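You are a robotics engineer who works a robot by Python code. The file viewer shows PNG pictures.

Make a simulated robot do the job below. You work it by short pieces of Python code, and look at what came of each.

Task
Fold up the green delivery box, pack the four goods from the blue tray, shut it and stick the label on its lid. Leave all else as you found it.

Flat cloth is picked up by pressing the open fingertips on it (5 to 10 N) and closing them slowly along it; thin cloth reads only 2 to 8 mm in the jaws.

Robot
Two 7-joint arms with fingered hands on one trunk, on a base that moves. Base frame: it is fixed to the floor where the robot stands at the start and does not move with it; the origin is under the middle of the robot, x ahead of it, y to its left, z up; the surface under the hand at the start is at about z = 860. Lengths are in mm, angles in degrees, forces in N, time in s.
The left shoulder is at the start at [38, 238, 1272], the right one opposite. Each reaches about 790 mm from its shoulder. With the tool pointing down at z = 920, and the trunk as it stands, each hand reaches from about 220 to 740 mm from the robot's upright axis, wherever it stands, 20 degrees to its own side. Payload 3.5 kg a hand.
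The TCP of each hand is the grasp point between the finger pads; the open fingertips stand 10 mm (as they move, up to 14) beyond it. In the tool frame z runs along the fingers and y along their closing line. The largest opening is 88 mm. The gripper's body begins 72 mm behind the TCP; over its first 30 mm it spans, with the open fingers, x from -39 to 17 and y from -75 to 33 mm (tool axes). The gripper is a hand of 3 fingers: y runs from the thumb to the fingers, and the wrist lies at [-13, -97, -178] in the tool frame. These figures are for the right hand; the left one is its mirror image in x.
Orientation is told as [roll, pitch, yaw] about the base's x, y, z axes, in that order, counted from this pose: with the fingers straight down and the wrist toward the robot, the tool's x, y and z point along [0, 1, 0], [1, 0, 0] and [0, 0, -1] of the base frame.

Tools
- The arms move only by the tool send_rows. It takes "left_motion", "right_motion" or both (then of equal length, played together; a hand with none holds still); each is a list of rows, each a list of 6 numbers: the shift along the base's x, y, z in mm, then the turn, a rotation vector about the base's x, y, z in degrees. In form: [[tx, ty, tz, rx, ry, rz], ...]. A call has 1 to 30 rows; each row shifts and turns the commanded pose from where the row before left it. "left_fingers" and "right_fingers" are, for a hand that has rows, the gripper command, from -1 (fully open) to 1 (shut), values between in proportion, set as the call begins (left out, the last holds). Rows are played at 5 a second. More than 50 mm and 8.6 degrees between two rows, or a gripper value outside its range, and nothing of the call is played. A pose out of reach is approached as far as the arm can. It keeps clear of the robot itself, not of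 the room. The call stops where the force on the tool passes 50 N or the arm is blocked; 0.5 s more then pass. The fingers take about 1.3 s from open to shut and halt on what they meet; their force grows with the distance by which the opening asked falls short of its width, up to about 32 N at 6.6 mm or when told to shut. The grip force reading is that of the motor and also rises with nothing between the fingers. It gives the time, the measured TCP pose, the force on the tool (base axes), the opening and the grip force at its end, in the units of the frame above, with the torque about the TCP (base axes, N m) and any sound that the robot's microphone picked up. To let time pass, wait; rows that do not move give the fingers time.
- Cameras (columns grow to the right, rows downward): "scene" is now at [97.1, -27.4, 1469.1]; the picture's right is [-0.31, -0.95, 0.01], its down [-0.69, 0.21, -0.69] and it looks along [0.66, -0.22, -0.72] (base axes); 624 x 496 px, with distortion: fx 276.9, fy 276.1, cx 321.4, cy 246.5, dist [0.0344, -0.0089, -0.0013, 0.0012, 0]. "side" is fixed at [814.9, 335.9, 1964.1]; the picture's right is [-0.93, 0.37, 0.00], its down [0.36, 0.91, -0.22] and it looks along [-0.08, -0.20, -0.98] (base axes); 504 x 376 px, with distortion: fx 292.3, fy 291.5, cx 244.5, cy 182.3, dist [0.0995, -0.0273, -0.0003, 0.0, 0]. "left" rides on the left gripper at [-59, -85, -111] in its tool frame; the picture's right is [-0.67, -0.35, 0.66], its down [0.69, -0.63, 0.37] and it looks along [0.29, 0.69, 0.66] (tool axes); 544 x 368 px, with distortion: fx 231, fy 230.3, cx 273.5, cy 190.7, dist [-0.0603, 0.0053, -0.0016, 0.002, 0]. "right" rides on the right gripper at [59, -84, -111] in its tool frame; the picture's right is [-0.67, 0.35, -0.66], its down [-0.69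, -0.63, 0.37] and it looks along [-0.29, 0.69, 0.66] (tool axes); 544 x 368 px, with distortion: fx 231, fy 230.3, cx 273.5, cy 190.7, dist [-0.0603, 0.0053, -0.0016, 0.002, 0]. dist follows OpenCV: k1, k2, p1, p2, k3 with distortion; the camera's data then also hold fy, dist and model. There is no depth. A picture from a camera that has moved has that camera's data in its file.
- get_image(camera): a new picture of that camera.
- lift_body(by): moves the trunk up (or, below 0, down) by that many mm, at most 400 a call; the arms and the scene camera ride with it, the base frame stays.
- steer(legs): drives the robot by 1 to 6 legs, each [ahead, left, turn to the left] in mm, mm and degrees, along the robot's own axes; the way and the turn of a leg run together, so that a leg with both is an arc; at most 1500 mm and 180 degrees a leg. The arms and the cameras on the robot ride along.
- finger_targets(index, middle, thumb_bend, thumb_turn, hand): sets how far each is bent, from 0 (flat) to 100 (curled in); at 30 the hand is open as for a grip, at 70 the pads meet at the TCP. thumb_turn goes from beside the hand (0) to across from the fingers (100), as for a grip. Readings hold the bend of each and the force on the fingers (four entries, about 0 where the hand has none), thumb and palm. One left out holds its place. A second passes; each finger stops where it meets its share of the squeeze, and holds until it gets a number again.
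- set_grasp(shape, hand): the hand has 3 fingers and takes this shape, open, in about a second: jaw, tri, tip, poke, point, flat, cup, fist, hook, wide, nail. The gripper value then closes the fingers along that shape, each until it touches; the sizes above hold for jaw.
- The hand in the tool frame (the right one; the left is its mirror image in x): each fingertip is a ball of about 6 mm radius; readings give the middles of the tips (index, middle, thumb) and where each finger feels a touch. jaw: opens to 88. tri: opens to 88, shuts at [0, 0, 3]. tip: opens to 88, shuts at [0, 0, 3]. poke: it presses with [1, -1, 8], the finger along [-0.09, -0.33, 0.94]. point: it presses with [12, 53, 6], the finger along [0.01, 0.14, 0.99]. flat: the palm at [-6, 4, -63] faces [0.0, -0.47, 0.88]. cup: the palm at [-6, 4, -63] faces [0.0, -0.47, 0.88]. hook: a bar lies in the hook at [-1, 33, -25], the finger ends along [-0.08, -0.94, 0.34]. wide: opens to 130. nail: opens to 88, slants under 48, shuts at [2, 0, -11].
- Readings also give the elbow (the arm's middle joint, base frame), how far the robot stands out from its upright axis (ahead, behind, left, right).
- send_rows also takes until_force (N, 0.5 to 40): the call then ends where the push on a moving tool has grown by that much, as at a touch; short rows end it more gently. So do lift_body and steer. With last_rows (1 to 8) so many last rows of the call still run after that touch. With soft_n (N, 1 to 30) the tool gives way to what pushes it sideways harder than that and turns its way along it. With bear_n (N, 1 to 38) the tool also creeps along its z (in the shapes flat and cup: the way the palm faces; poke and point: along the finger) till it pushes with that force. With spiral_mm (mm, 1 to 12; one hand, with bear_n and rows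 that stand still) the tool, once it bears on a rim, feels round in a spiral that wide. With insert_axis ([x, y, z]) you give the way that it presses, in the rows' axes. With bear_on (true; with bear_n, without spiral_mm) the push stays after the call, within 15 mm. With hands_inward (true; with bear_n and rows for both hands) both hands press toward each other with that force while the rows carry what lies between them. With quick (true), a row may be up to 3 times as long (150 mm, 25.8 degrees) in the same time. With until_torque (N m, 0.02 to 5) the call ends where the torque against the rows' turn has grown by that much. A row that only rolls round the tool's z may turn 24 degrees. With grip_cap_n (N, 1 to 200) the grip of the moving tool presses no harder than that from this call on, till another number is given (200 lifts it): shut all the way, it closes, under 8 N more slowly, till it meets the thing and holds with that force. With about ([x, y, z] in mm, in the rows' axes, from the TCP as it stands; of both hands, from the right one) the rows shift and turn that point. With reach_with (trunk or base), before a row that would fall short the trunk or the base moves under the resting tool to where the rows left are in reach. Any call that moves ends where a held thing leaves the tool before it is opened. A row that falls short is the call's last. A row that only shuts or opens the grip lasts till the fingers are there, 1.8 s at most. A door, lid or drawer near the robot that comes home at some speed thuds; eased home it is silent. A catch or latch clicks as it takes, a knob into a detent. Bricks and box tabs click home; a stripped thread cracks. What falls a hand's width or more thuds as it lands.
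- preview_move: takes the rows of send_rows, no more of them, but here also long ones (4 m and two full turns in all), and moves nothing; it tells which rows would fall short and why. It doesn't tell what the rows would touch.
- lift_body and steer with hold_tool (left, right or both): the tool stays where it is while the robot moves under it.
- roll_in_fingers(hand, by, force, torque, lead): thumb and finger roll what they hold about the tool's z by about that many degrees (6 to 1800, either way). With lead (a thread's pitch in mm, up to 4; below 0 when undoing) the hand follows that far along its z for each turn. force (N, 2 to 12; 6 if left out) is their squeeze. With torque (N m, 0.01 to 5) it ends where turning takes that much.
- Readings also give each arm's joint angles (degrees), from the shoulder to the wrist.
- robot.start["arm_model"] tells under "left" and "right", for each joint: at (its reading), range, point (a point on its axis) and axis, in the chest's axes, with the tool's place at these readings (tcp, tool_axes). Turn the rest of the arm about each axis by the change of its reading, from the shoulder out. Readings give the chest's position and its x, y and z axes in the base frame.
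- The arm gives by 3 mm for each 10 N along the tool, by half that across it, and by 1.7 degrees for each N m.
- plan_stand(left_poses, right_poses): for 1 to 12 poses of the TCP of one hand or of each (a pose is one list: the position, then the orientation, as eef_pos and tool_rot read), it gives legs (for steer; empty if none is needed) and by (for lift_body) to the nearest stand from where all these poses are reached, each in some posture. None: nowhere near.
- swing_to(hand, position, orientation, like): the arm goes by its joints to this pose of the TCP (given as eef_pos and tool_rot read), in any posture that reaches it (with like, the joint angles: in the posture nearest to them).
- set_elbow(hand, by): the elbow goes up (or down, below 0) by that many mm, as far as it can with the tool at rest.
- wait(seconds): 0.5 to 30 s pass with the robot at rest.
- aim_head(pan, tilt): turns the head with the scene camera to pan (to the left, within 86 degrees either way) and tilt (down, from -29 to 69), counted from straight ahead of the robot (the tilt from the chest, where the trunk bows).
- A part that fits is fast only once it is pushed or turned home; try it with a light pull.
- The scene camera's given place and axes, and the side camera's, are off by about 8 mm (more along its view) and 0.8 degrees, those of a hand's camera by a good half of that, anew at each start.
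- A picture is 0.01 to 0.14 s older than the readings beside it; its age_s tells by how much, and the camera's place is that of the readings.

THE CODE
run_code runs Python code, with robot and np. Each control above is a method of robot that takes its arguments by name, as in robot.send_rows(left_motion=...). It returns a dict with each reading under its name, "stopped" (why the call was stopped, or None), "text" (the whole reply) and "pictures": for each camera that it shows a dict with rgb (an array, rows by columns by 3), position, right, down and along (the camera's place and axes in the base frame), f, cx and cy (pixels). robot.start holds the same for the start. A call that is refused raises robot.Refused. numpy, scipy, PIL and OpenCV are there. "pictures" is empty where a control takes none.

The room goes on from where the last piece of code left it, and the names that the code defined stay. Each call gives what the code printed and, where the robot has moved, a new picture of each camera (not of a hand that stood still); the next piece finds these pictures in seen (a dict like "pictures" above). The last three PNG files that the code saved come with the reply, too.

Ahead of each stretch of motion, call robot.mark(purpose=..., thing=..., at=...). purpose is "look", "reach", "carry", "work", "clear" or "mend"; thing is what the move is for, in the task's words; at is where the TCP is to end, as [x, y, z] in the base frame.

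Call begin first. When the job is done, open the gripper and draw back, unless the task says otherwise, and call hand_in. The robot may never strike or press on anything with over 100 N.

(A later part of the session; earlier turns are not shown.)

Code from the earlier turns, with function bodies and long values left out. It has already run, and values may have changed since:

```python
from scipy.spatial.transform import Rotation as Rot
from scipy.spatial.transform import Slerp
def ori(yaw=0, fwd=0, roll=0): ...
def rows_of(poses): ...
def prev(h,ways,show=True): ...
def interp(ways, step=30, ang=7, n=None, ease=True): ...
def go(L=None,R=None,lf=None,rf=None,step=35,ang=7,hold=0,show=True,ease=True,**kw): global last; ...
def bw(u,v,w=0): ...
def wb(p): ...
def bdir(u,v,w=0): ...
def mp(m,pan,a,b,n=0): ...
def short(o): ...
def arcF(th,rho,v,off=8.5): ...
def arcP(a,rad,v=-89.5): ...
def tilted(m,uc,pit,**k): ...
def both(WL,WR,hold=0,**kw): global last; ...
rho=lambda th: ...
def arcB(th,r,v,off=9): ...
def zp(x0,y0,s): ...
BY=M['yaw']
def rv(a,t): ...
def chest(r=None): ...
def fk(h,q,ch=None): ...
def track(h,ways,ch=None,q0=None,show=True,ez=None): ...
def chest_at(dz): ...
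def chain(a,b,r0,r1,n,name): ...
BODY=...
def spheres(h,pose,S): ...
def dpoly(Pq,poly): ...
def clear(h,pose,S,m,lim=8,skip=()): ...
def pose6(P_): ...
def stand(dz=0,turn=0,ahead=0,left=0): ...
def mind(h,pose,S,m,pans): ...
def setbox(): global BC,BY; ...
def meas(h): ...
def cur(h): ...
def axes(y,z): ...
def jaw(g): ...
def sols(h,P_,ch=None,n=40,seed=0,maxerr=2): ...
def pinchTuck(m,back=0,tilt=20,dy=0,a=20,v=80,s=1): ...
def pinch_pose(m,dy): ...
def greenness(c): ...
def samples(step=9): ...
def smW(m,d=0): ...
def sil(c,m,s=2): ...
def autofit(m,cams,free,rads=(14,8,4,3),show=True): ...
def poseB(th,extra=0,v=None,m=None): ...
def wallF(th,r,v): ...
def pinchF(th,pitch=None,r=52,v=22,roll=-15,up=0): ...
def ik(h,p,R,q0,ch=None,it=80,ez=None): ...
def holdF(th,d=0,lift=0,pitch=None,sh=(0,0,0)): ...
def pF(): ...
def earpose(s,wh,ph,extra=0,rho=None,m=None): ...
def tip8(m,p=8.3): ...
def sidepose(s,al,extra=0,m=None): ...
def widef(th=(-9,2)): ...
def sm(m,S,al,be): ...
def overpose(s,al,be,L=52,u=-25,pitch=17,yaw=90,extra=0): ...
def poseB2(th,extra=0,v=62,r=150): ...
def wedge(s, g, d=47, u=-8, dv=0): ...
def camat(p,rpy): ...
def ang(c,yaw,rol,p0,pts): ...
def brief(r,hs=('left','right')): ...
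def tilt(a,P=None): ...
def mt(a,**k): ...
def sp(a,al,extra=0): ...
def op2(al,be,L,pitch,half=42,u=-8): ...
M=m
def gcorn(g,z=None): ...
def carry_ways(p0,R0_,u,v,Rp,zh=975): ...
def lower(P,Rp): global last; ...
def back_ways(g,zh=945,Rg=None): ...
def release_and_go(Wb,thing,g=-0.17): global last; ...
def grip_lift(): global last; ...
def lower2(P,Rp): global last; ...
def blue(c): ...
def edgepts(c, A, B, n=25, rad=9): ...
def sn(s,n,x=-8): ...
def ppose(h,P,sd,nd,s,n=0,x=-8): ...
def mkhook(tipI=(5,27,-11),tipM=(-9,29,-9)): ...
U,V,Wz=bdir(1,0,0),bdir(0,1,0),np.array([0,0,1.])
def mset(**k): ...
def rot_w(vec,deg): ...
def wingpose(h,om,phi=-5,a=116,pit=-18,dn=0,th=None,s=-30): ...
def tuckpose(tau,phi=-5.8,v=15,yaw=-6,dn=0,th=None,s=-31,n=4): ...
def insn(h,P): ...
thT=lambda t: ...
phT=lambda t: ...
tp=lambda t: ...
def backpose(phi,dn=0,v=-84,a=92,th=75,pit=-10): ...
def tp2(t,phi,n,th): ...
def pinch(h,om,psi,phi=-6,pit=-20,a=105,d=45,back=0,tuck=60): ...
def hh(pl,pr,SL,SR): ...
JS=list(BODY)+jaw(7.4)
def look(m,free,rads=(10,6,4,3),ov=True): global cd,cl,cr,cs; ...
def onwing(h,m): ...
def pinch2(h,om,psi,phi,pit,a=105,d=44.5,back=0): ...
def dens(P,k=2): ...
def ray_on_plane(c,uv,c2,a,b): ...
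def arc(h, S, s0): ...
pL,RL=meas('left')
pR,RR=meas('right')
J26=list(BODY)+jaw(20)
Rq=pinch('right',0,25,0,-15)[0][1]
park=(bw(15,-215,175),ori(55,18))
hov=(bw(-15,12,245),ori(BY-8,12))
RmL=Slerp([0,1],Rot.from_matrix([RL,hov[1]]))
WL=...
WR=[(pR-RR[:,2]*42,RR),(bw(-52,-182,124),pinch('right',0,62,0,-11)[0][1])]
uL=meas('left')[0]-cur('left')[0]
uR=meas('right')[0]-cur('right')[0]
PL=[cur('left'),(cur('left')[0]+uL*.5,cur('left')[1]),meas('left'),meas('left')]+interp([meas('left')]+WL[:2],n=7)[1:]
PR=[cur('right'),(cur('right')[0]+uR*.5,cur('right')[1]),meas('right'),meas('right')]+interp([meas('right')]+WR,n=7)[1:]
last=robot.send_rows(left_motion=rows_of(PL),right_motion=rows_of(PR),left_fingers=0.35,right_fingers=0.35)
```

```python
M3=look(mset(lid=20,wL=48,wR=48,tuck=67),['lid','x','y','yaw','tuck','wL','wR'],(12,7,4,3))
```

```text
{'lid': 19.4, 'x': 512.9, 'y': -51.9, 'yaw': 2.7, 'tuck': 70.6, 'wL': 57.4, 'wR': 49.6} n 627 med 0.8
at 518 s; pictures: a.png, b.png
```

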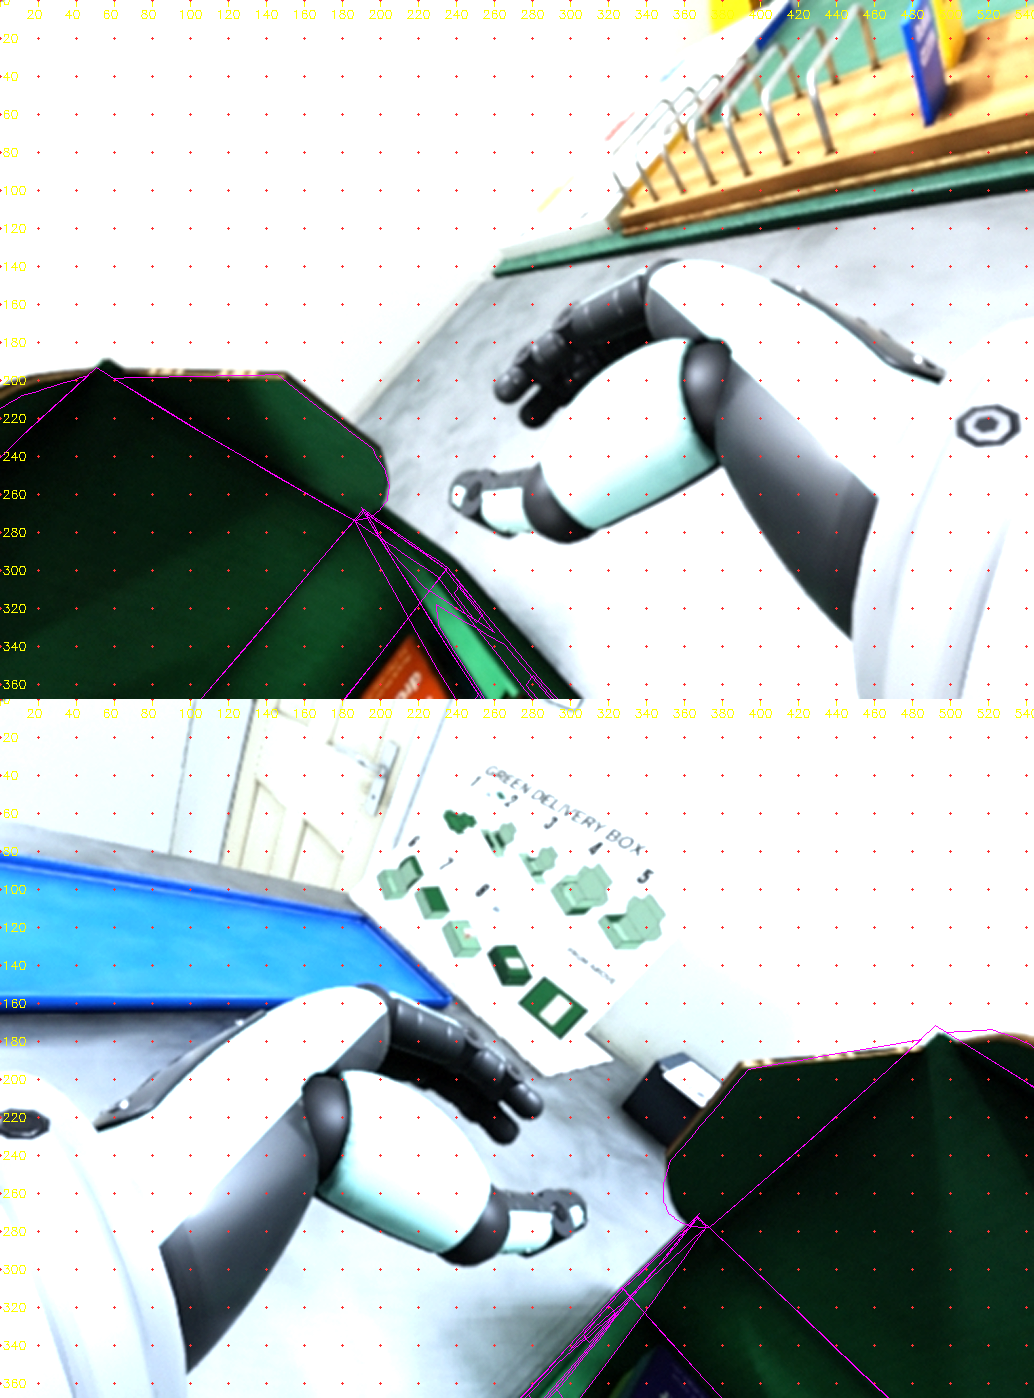

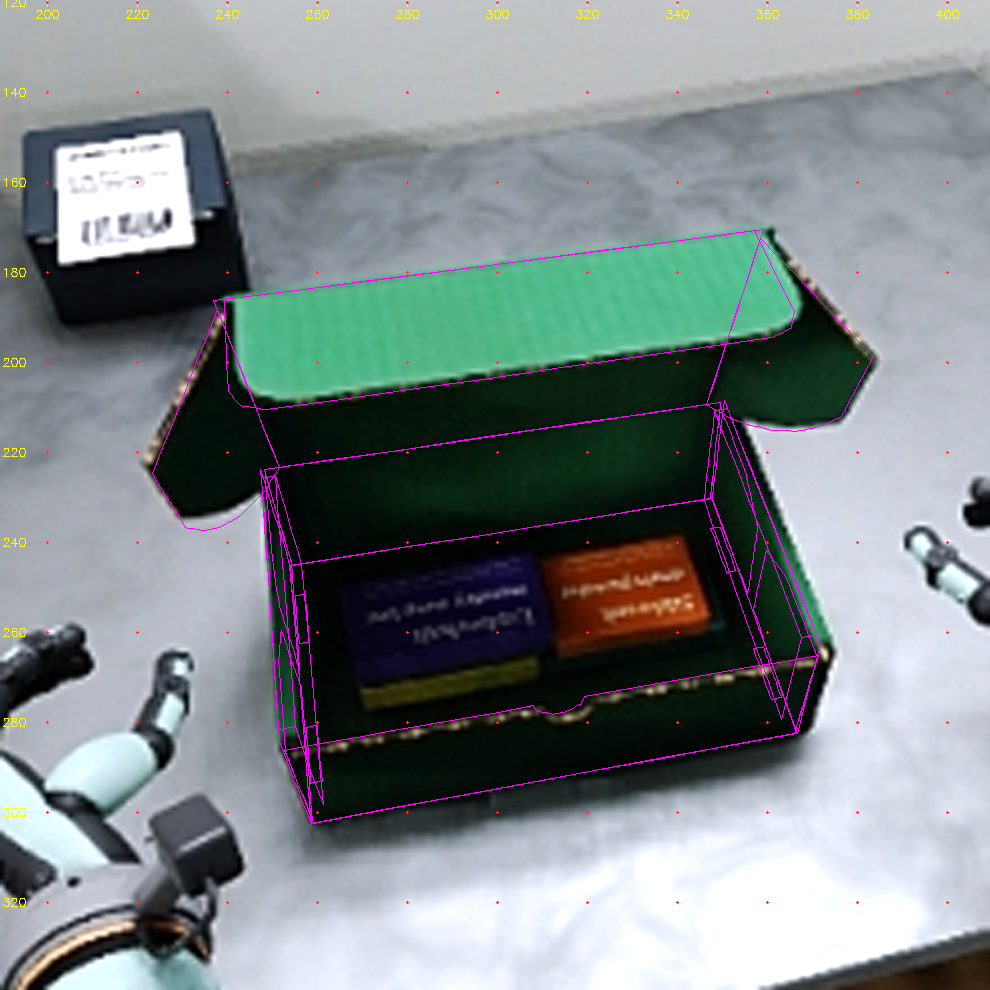

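```python
M.update(x=512.5,y=-54.3,yaw=2.3,lid=19.4,wL=54,wR=52,tuck=68); setbox(); U,V=bdir(1,0,0),bdir(0,1,0)
A0=107;D0=44
WL=[pinch2('left',54,64,17.4,-13,A0,D0,back=46)[0],pinch2('left',54,64,17.4,-13,A0,D0)[0]]
WR=[pinch2('right',52,62,17.4,-13,A0,D0,back=46)[0],pinch2('right',52,62,17.4,-13,A0,D0)[0]]
J26=list(BODY)+jaw(26)
for h,W in (('left',WL),('right',WR)):
    print([clear(h,p,J26,M,12) for p in interp([cur(h)]+W,20,7)]); print(short(prev(h,W,False)))
robot.mark(purpose='mend',thing='side wings of the box lid',at=WL[-1][0].tolist())
go(L=WL,R=WR,lf=0.12,rf=0.12,step=22,hold=1)
if not last['stopped']:
    last=robot.send_rows(left_motion=[[0.]*6],right_motion=[[0.]*6],left_fingers=1,right_fingers=1,grip_cap_n=16); brief(last)
M3=look(M,['lid','x','y','yaw','wL','wR']); print(onwing('left',M3),onwing('right',M3))
```

```text
[{}, {}, {}, {}, {}, {}, {}, {}]
every row is in reach
[{}, {}, {}, {}, {}, {}, {}, {}]
every row is in reach
t 519.5 stopped: None
left pos [522.9, 86.6, 1030.5] rot [-78.3, 5.5, 66.9] F [-0.2, -0.2, -0.3] T [0.0, 0.07, 0.0] w 37.3 gf 0.0 jaw
   bend [52.0, 52.0, 54.0, 100.0] ff [0.0, 0.0, 0.1, 0.0, 0.0, 0.0] tips [[-5.8, 25.0, 2.6], [8.4, 25.2, 3.0], [-0.1, -26.2, 2.6]] 
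   tipsW [[536.3, 108.5, 1033.2], [533.5, 108.4, 1019.3], [515.0, 61.6, 1032.6]] elbow [143.2, 224.1, 898.8] q [8.4, 2.4, -29.5, 129.4, -26.0, -87.8, 153.5]
right pos [536.4, -196.0, 1031.5] rot [79.0, 6.1, -60.2] F [0.5, 0.4, -0.1] T [-0.01, -0.03, -0.01] w 38.3 gf 0.2 jaw
   bend [52.0, 52.0, 53.0, 100.0] ff [0.0, 0.1, 0.0, 0.0, 0.0, 0.0] tips [[4.8, 25.2, 3.4], [-9.1, 25.6, 4.6], [0.4, -26.2, 2.2]] 
   tipsW [[552.8, -216.0, 1032.9], [550.9, -215.8, 1019.0], [525.4, -172.3, 1034.3]] elbow [300.8, -438.2, 1225.8] q [87.5, 56.6, -109.6, 128.3, 138.4, 105.7, -2.9]
t 521.4 stopped: None
left pos [522.7, 86.9, 1030.5] rot [-78.4, 5.5, 66.8] F [-0.4, -0.9, -0.2] T [0.06, -0.01, 0.01] w 0.2 gf 16.2 jaw
   bend [71.0, 68.0, 69.0, 100.0] ff [2.9, 5.3, 0.1, 0.0, 8.5, 0.1] tips [[-4.9, 1.8, 2.7], [10.8, 7.3, 3.9], [1.2, -9.2, 3.0]] 
   tipsW [[526.9, 87.5, 1034.6], [526.6, 91.9, 1018.5], [521.5, 77.3, 1029.6]] elbow [145.1, 223.8, 898.6] q [8.4, 2.5, -29.5, 129.4, -25.9, -87.7, 153.5]
right pos [536.2, -196.1, 1031.7] rot [79.0, 6.1, -60.2] F [0.4, -0.7, -0.4] T [-0.02, -0.04, 0.04] w 2.9 gf 11.9 jaw
   bend [70.0, 69.0, 66.0, 100.0] ff [0.1, 0.4, 0.0, 0.1, 0.6, 0.1] tips [[5.0, 3.2, 4.2], [-9.1, 7.0, 3.4], [0.2, -11.3, 3.1]] 
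   tipsW [[542.4, -196.7, 1035.4], [540.5, -200.5, 1021.4], [533.3, -184.8, 1032.5]] elbow [300.8, -438.2, 1225.8] q [87.5, 56.6, -109.6, 128.3, 138.4, 105.6, -2.9]
  > left_mean force: [0.09, -0.03, 0.12]
  > left_touch: [[-4.0, -2.1, 1.6], [10.6, 2.8, 3.8], [-1.2, -3.7, 2.2]]
  > right_mean force: [-0.07, -0.19, 0.13]
  > right_touch: [-, [-10.3, 1.4, 3.6], [1.7, -6.1, 3.3]]
{'lid': 19.3, 'x': 512.8, 'y': -52.6, 'yaw': 2.6, 'wL': 65.2, 'wR': 55.4} n 557 med 0.75
[107.   41.2  -7.3] [108.1 -44.4  -5.2]
at 521 s; pictures: scene, right, left, side, a.png, b.png
```

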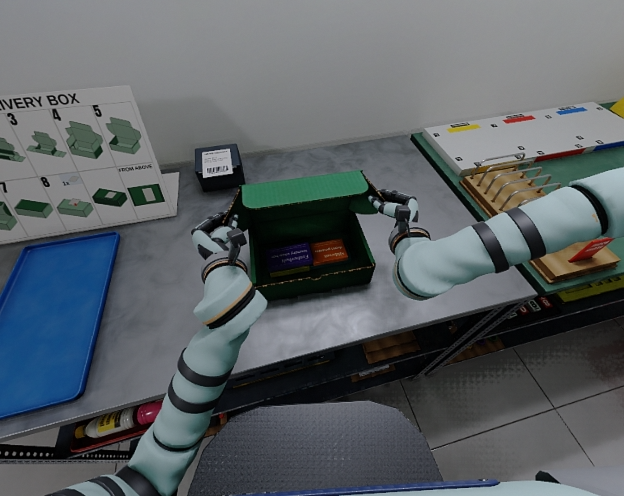

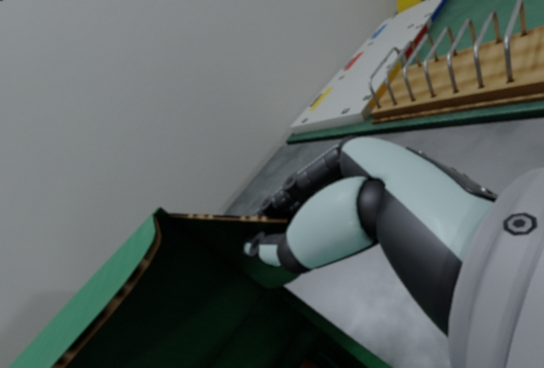

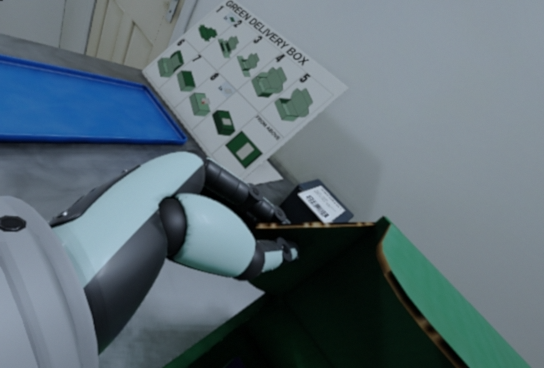

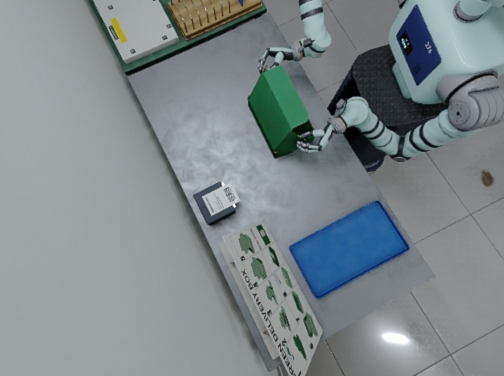

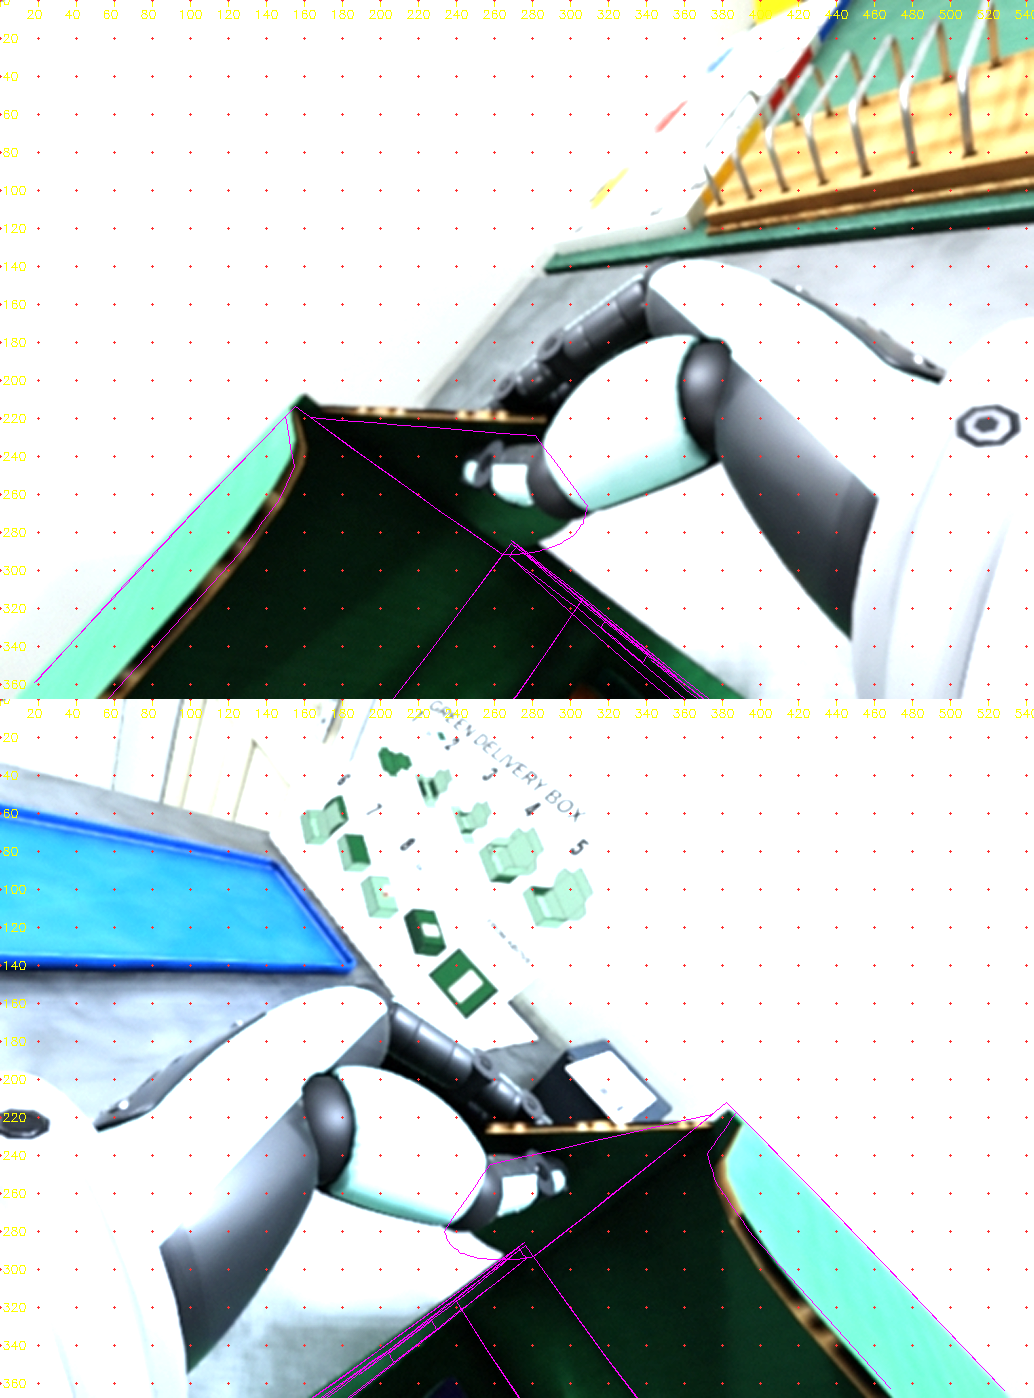

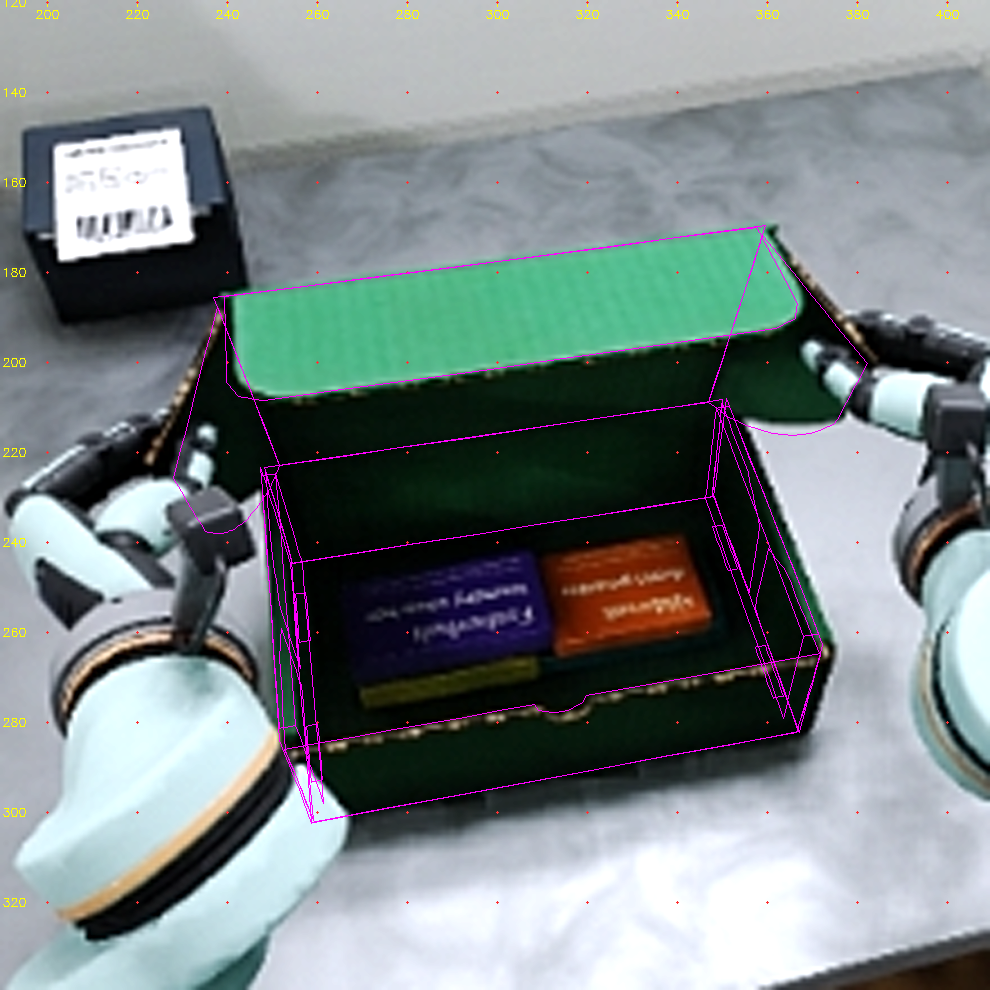

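```python
def arc2(h,S,s0): return rows_of([pinch2(h,*s0,A0,D0)[0]]+[pinch2(h,*s,A0,D0)[0] for s in S])
S5=[(57,65,14,-14),(61,66.5,10,-15.5),(67,68,6,-17),(75,70,3,-18),(83,71,2,-18.5),(91,72,2,-18.5),(98,72,2,-18.5),(99,72,5,-18),(99,72,10,-16.5),(99,72,15,-15),(98.5,72,20,-13.5),(98,72,25,-12)]
rl=[[0.]*6]*2+arc2('left',S5,(54,64,17.4,-13)); rr=[[0.]*6]*2+arc2('right',S5,(52,62,17.4,-13))
print(short(robot.preview_move(left_motion=rl,right_motion=rr)))
robot.mark(purpose='mend',thing='side wings of the box lid',at=pinch2('left',96,72,50,-11,A0,D0)[0][0].tolist())
last=robot.send_rows(left_motion=rl+[[0.]*6]*2,right_motion=rr+[[0.]*6]*2,until_force=15); brief(last)
M3=look(mset(wL=91,wR=91,lid=24),['lid','x','y','yaw']); print(onwing('left',M3),onwing('right',M3))
```

```text
every row is in reach
t 526.1 stopped: None
left pos [504.7, 55.3, 1018.6] rot [-78.8, 3.4, 75.3] F [-0.3, 5.8, 0.3] T [0.02, -0.12, 0.25] w 0.2 gf 16.6 jaw
   bend [70.0, 70.0, 69.0, 100.0] ff [15.5, 6.8, 0.1, 0.0, 15.6, 0.1] tips [[-4.0, 4.8, 3.2], [8.7, 6.0, 3.6], [-0.2, -6.0, 2.4]] 
   tipsW [[509.8, 59.1, 1021.6], [507.9, 60.1, 1009.0], [505.5, 48.9, 1018.7]] elbow [165.0, 211.5, 904.5] q [12.8, 1.3, -40.9, 121.2, -33.9, -104.4, 171.3]
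right pos [515.3, -164.7, 1019.5] rot [79.1, 3.4, -70.7] F [1.0, -5.7, 2.4] T [-0.07, -0.13, -0.25] w 3.0 gf 16.2 jaw
   bend [71.0, 70.0, 68.0, 100.0] ff [15.6, 5.2, 0.0, 0.1, 14.9, 0.0] tips [[3.8, 5.7, 2.3], [-9.5, 5.6, 2.6], [-0.2, -7.8, 2.9]] 
   tipsW [[520.1, -169.3, 1022.5], [517.7, -169.2, 1009.4], [515.4, -156.4, 1019.2]] elbow [344.6, -358.5, 1222.3] q [93.0, 39.3, -114.7, 125.7, 132.2, 139.3, -13.8]
  > left_mean force: [-0.02, 6.63, 0.74]
  > left_touch: [[-3.6, 1.6, 4.0], [8.6, 2.9, 5.3], [0.7, -1.7, 0.2]]
  > right_mean force: [0.62, -6.76, 3.1]
  > right_touch: [[4.8, 3.0, 3.2], [-11.7, 1.8, 5.8], [-0.2, -2.7, 0.7]]
{'lid': 25.5, 'x': 510.3, 'y': -56.4, 'yaw': 4.1} n 412 med 0.65
[104.6  40.    2.2] [107.4 -44.1   5.4]
at 526 s; pictures: scene, right, left, side, a.png, b.png
```

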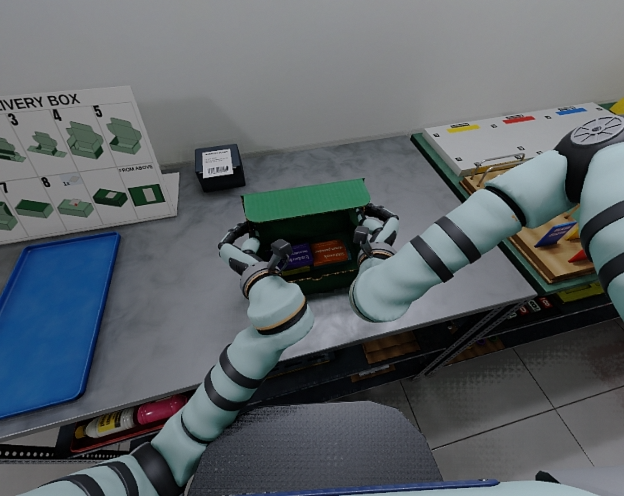

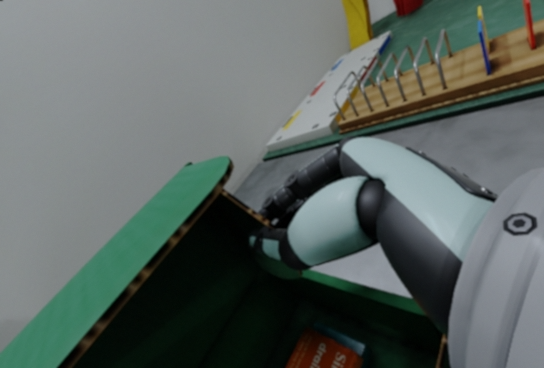

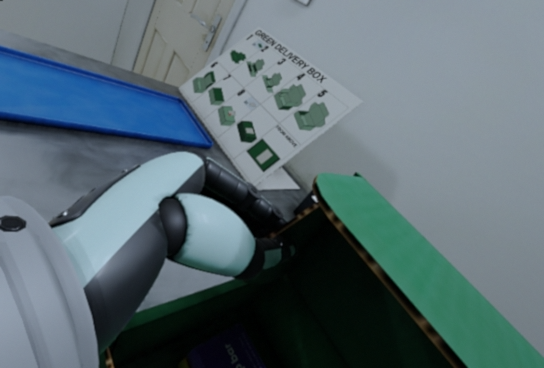

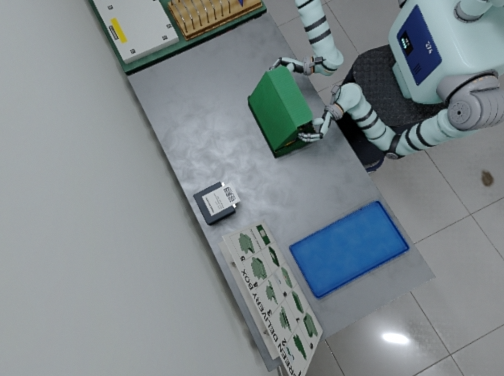

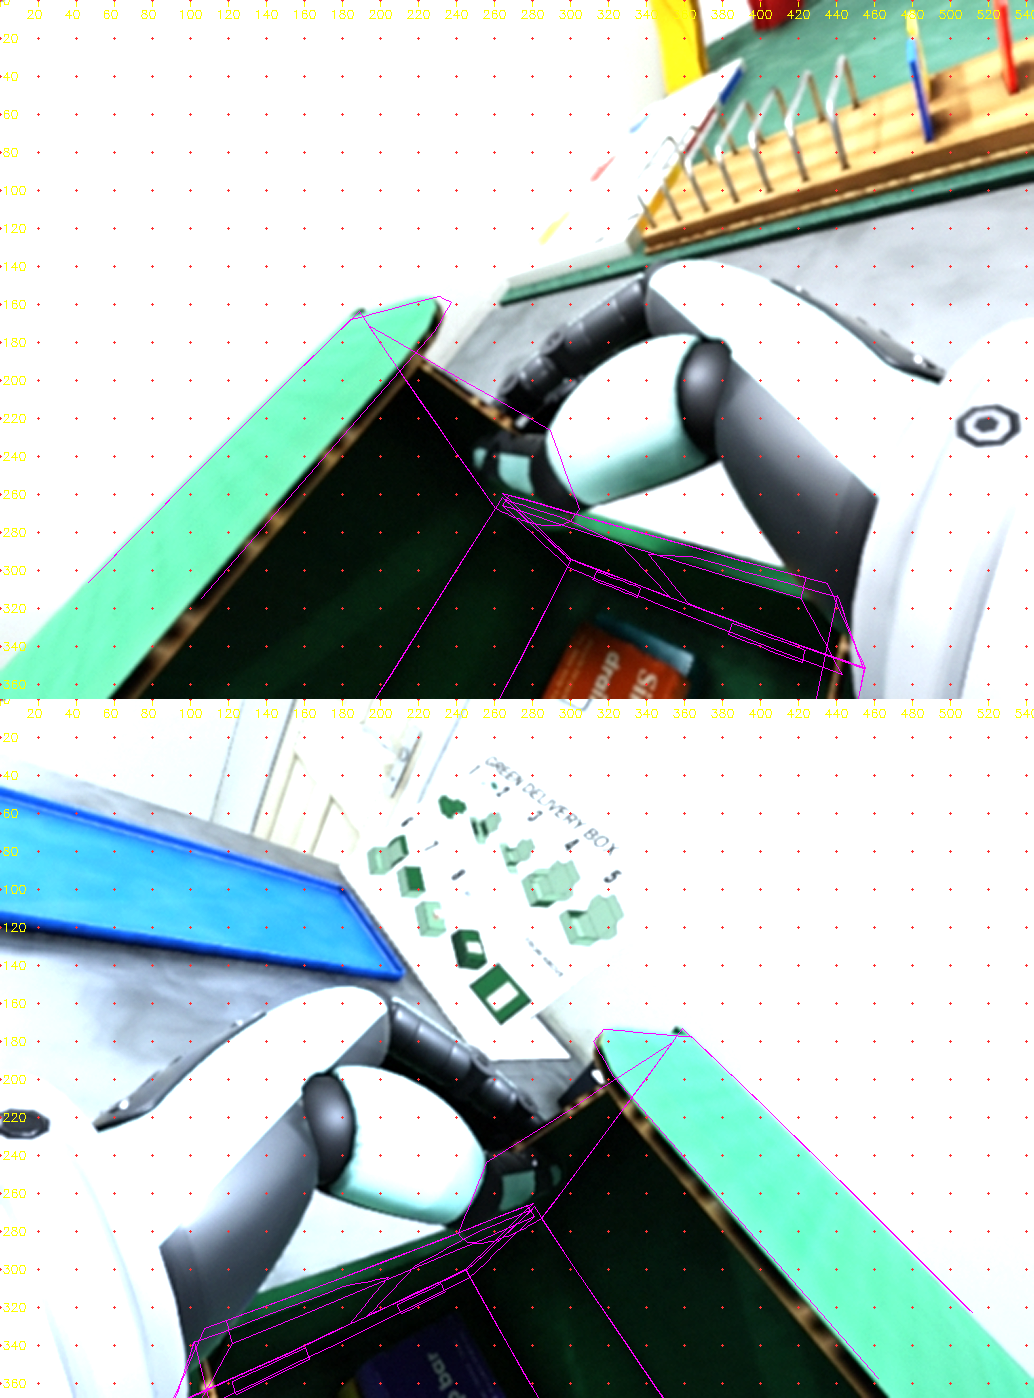

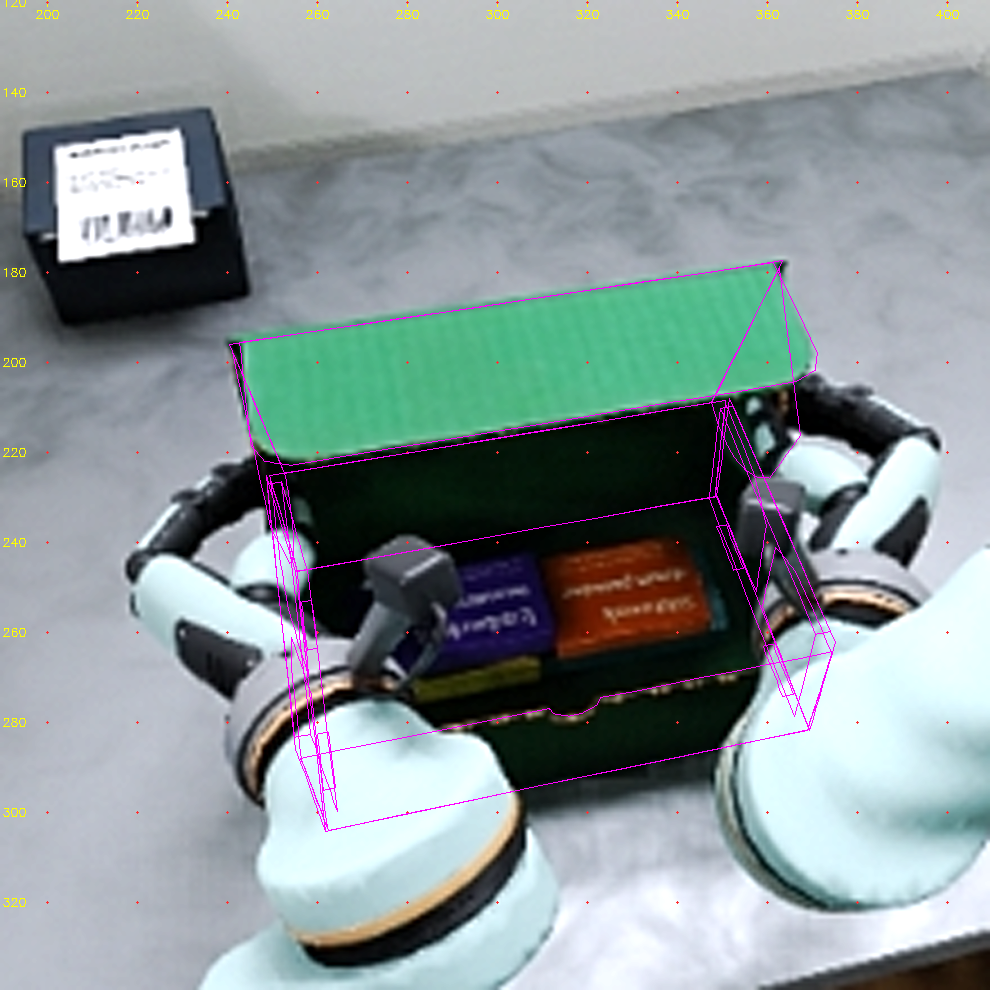

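```python
S6=[(97.5,72,30,-11.5),(97,72,35,-11),(96,72,40,-11),(95,72,44,-11),(94,72,48,-11),(93,72,51,-11)]
rl=arc2('left',S6,S5[-1]); rr=arc2('right',S6,S5[-1])
print(short(robot.preview_move(left_motion=rl,right_motion=rr)))
last=robot.send_rows(left_motion=rl+[[0.]*6]*2,right_motion=rr+[[0.]*6]*2,until_force=12); brief(last)
M3=look(mset(wL=91,wR=91,lid=50),['lid','x','y','yaw','tuck']); print(onwing('left',M3),onwing('right',M3))
```

```text
every row is in reach
t 528.9 stopped: None
left pos [477.8, 57.4, 975.0] rot [-79.9, 3.0, 75.0] F [-1.6, 2.3, 2.6] T [0.08, -0.13, 0.18] w 0.1 gf 16.3 jaw
   bend [71.0, 70.0, 69.0, 100.0] ff [13.0, 6.3, 0.1, 0.0, 16.3, 0.1] tips [[-3.4, 3.8, 2.5], [8.6, 4.9, 2.8], [1.1, -6.8, 2.4]] 
   tipsW [[481.8, 60.4, 977.7], [480.2, 61.4, 965.8], [478.1, 50.2, 973.9]] elbow [97.8, 211.5, 898.9] q [1.4, -0.4, -42.3, 118.5, -47.7, -91.6, 173.5]
right pos [487.6, -168.4, 974.1] rot [79.9, 3.3, -70.1] F [0.0, -2.3, 2.3] T [-0.04, -0.08, -0.16] w 2.0 gf 16.5 jaw
   bend [71.0, 71.0, 69.0, 100.0] ff [11.3, 5.5, 0.1, 0.0, 13.8, 0.0] tips [[3.9, 4.0, 2.2], [-9.4, 3.6, 3.1], [-0.9, -7.1, 1.8]] 
   tipsW [[491.7, -171.4, 977.3], [490.0, -170.8, 964.1], [486.7, -161.1, 973.3]] elbow [353.7, -331.0, 1198.3] q [90.7, 32.8, -123.7, 123.9, 122.8, 148.9, -11.8]
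  > left_mean force: [-1.26, 2.97, 2.41]
  > left_touch: [[-3.3, 0.5, 3.9], [10.0, 1.0, 5.2], [1.3, -3.1, 1.0]]
  > right_mean force: [0.58, -3.4, 2.28]
  > right_touch: [[5.2, 1.1, 3.7], [-11.3, 1.1, 5.1], [-1.1, -3.2, 1.7]]
{'lid': 51.2, 'x': 511.2, 'y': -54.7, 'yaw': 2.7, 'tuck': 66.8} n 480 med 0.42
[106.1  43.4   0.4] [106.1 -44.6   1.4]
at 529 s; pictures: scene, right, left, side, a.png, b.png
```

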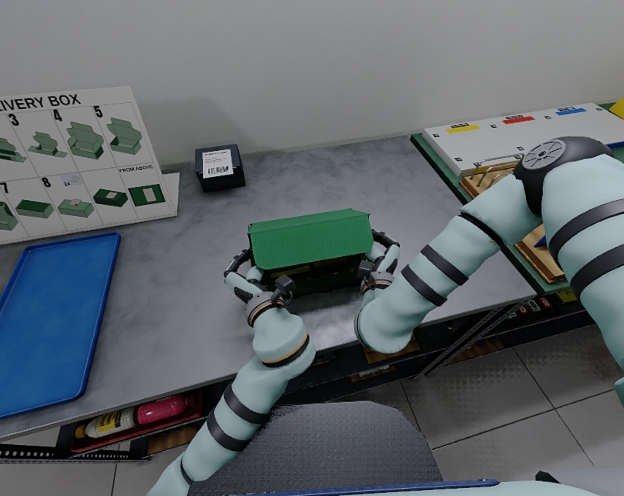

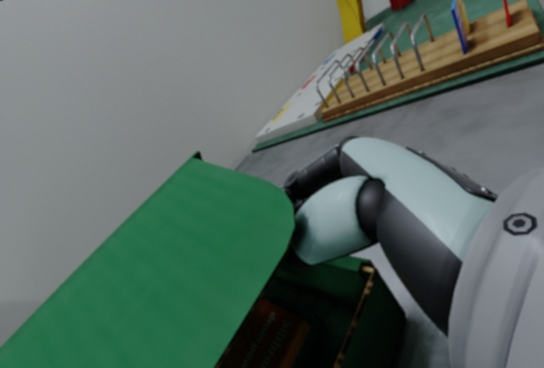

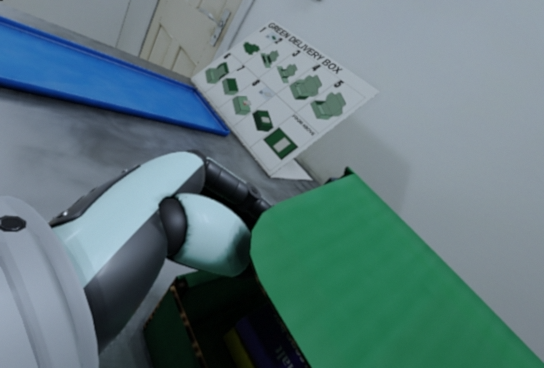

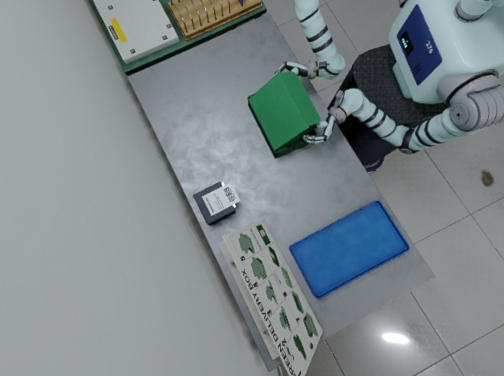

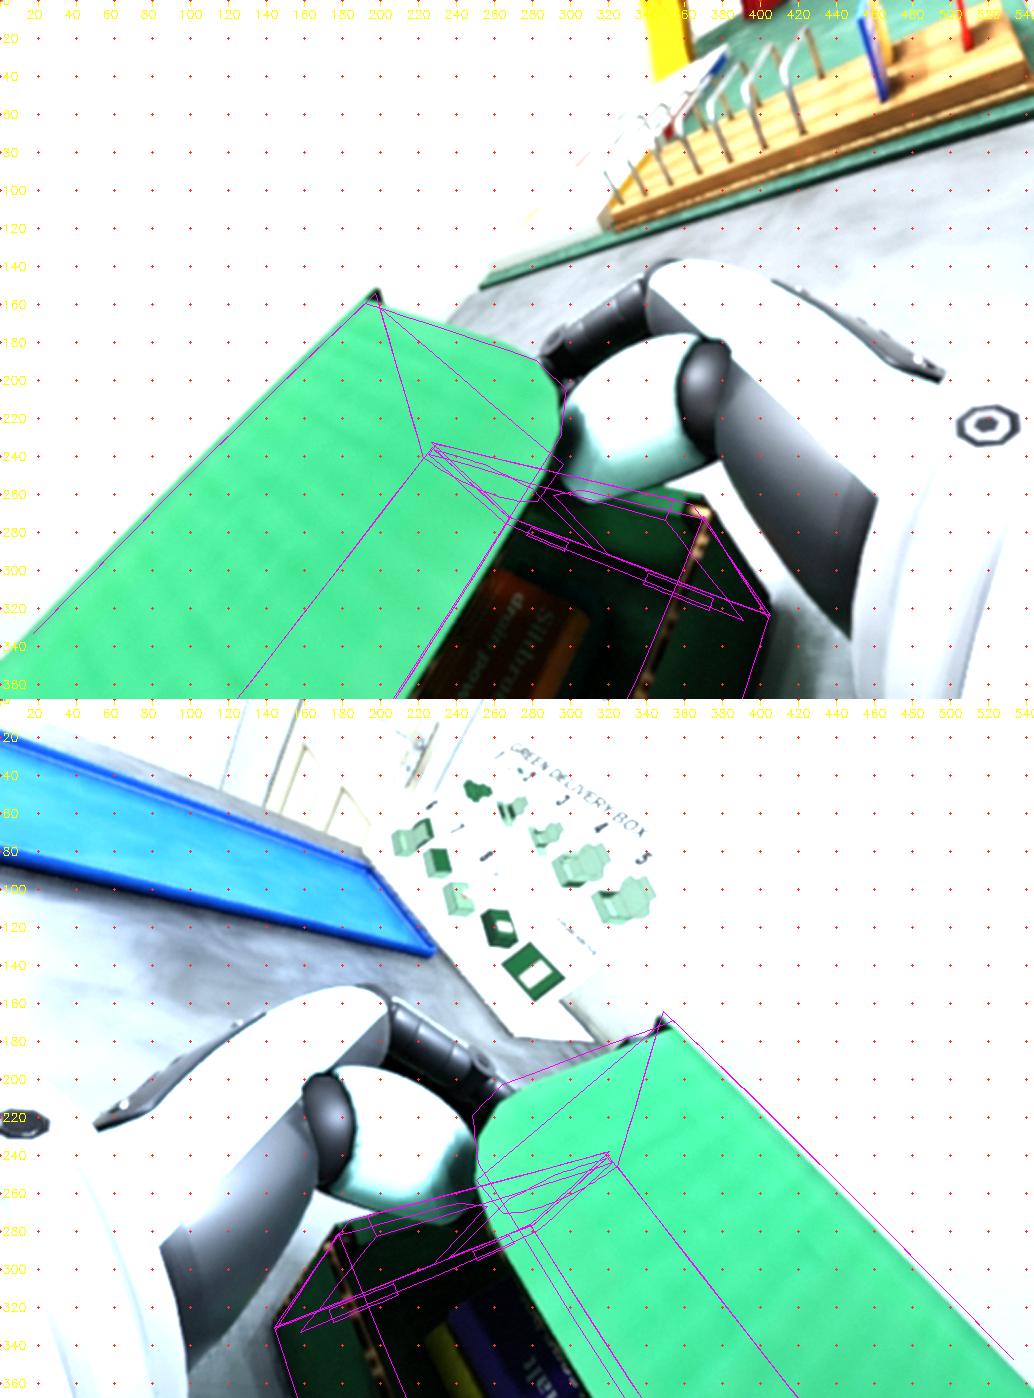

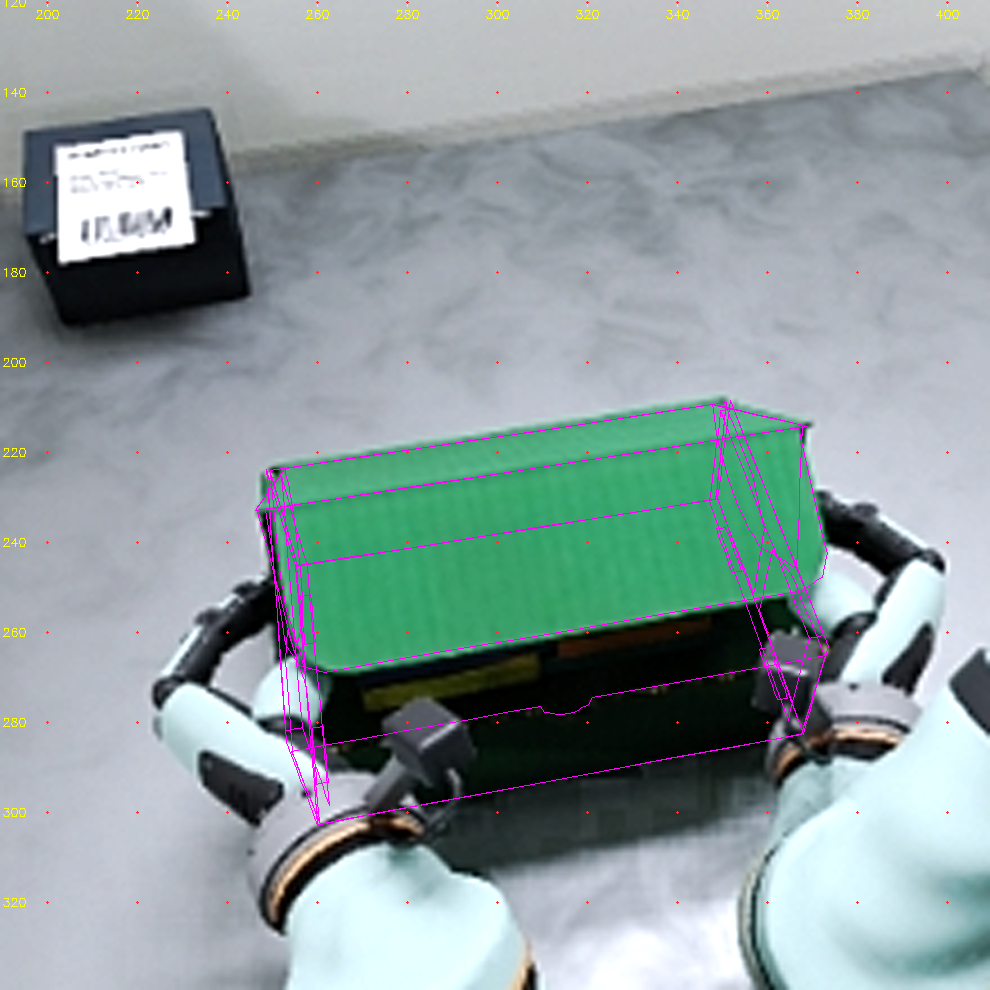

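```python
M.update(x=511.2,y=-54.7,yaw=2.6,lid=51.2,tuck=67,wL=90,wR=90); setbox(); U,V=bdir(1,0,0),bdir(0,1,0)
def cupFT(phi,tau,af=122,dt=42,gF=0,gT=0,v=0):
    m=mset(lid=phi+2,tuck=tau); a=np.radians(phi); b=np.radians(phi+tau)
    F=mp(m,'lid',af,v)+(7.4+gF)*(U*np.cos(a)+Wz*np.sin(a)); T=mp(m,'tuck',dt,v)+(7.4+gT)*(U*np.cos(b)+Wz*np.sin(b))
    return F,T,m
def cup(phi,tau,**k):
    F,T,m=cupFT(phi,tau,**k); d=F-T; L=np.linalg.norm(d); fw=np.degrees(np.arcsin(d[2]/L)); R=ori(BY,fw)
    return ((F+T)/2-R[:,2]*3,R),L/2,fw,m
gval=lambda h:1-(2*(h-6.2))/44
for phi,tau in((49,67),(50,80),(51,95),(52,108),(62,108),(72,107)):
    ps,h_,fw,m=cup(phi,tau); print(phi,tau,np.round(wb(ps[0])),round(h_,1),round(fw),round(gval(h_),2),clear('left',ps,list(BODY)+jaw(h_),m,6),'tip',np.round(wb(mp(m,'tuck',67,0))))
c0,h0,fw0,_=cup(49.2,67,gF=4,gT=6)
pL,RL=meas('left'); RmL=Slerp([0,1],Rot.from_matrix([RL,c0[1]]))
WL=[(pL-RL[:,2]*42,RL),(bw(-56,178,125),RmL(0.08).as_matrix()),(bw(20,182,160),RmL(0.38).as_matrix()),(bw(25,140,222),RmL(0.66).as_matrix()),(bw(-15,55,218),RmL(0.88).as_matrix()),(c0[0]+[0,0,18],c0[1])]
PL=interp([meas('left')]+WL,n=22); JJ=list(BODY)+jaw(h0)
for pl in PL: print(np.round(wb(pl[0])),clear('left',pl,JJ,M,12),hh(pl,meas('right'),JJ,JS)[0])
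print(np.linalg.norm(np.array(rows_of(PL))[:,3:],axis=1).max())
print(short(prev('left',PL[1:]+[c0,cup(52,108)[0],cup(72,107)[0]],False)))
```

```text
49 67 [-39.   0. 169.] 34.5 -2 -0.28 {'middle-lid': -2, 'index-lid': -1, 'thumb-tuck': -1} tip [-93.   0. 149.]
50 80 [-39.   0. 162.] 32.7 6 -0.21 {'index-lid': -1, 'middle-lid': -2, 'thumb-tuck': -1} tip [-86.   0. 134.]
51 95 [-38.   0. 156.] 30.2 17 -0.09 {'middle-lid': -2, 'index-lid': -2, 'thumb-tuck': -1} tip [-74.   0. 119.]
52 108 [-36.   0. 150.] 27.7 26 0.02 {'middle-lid': -2, 'index-lid': -2, 'thumb-tuck': -1} tip [-61.   0. 110.]
62 108 [-46.   0. 129.] 27.7 36 0.02 {'middle-lid': -2, 'index-lid': -2, 'thumb-tuck': -1} tip [-64.   0.  84.]
72 107 [-53.   0. 106.] 27.9 45 0.01 {'middle-lid': -2, 'index-lid': -2, 'thumb-tuck': -1} tip [-64.  -0.  59.]
[-28. 113. 116.] {'thumb-tuck': 10} 66
[-48. 120. 119.] {'thumb-tuck': 11} 73
[-67. 127. 123.] {} 84
[-63. 148. 124.] {} 110
[-58. 170. 125.] {} 138
[-48. 178. 129.] {} 151
[-34. 179. 135.] {} 153
[-21. 180. 141.] {} 157
[ -7. 181. 148.] {} 162
[  8. 181. 154.] {} 169
[ 20. 181. 162.] {} 175
[ 21. 172. 175.] {} 174
[ 22. 163. 188.] {} 174
[ 23. 154. 201.] {} 174
[ 24. 146. 214.] {} 177
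[ 22. 133. 222.] {} 173
[ 12. 112. 221.] {} 156
[  2.  92. 220.] {} 140
[ -7.  72. 219.] {} 127
[-16.  53. 217.] {} 115
[-24.  35. 208.] {} 99
[-32.  18. 199.] {} 85
[-39.   0. 190.] {} 69
6.253192187279111
left hand would fall short: row 18, 19, 20, 21, 22, 23, 24, 25 (row 18: the arm would meet the robot's body; short by 20.0 mm and 5.0 degrees; the last pose is in reach with the trunk moved by 50.0 mm; with reach_with the robot looks for a place from which the rows are in reach)
at 529 s; pictures: scene, side
```

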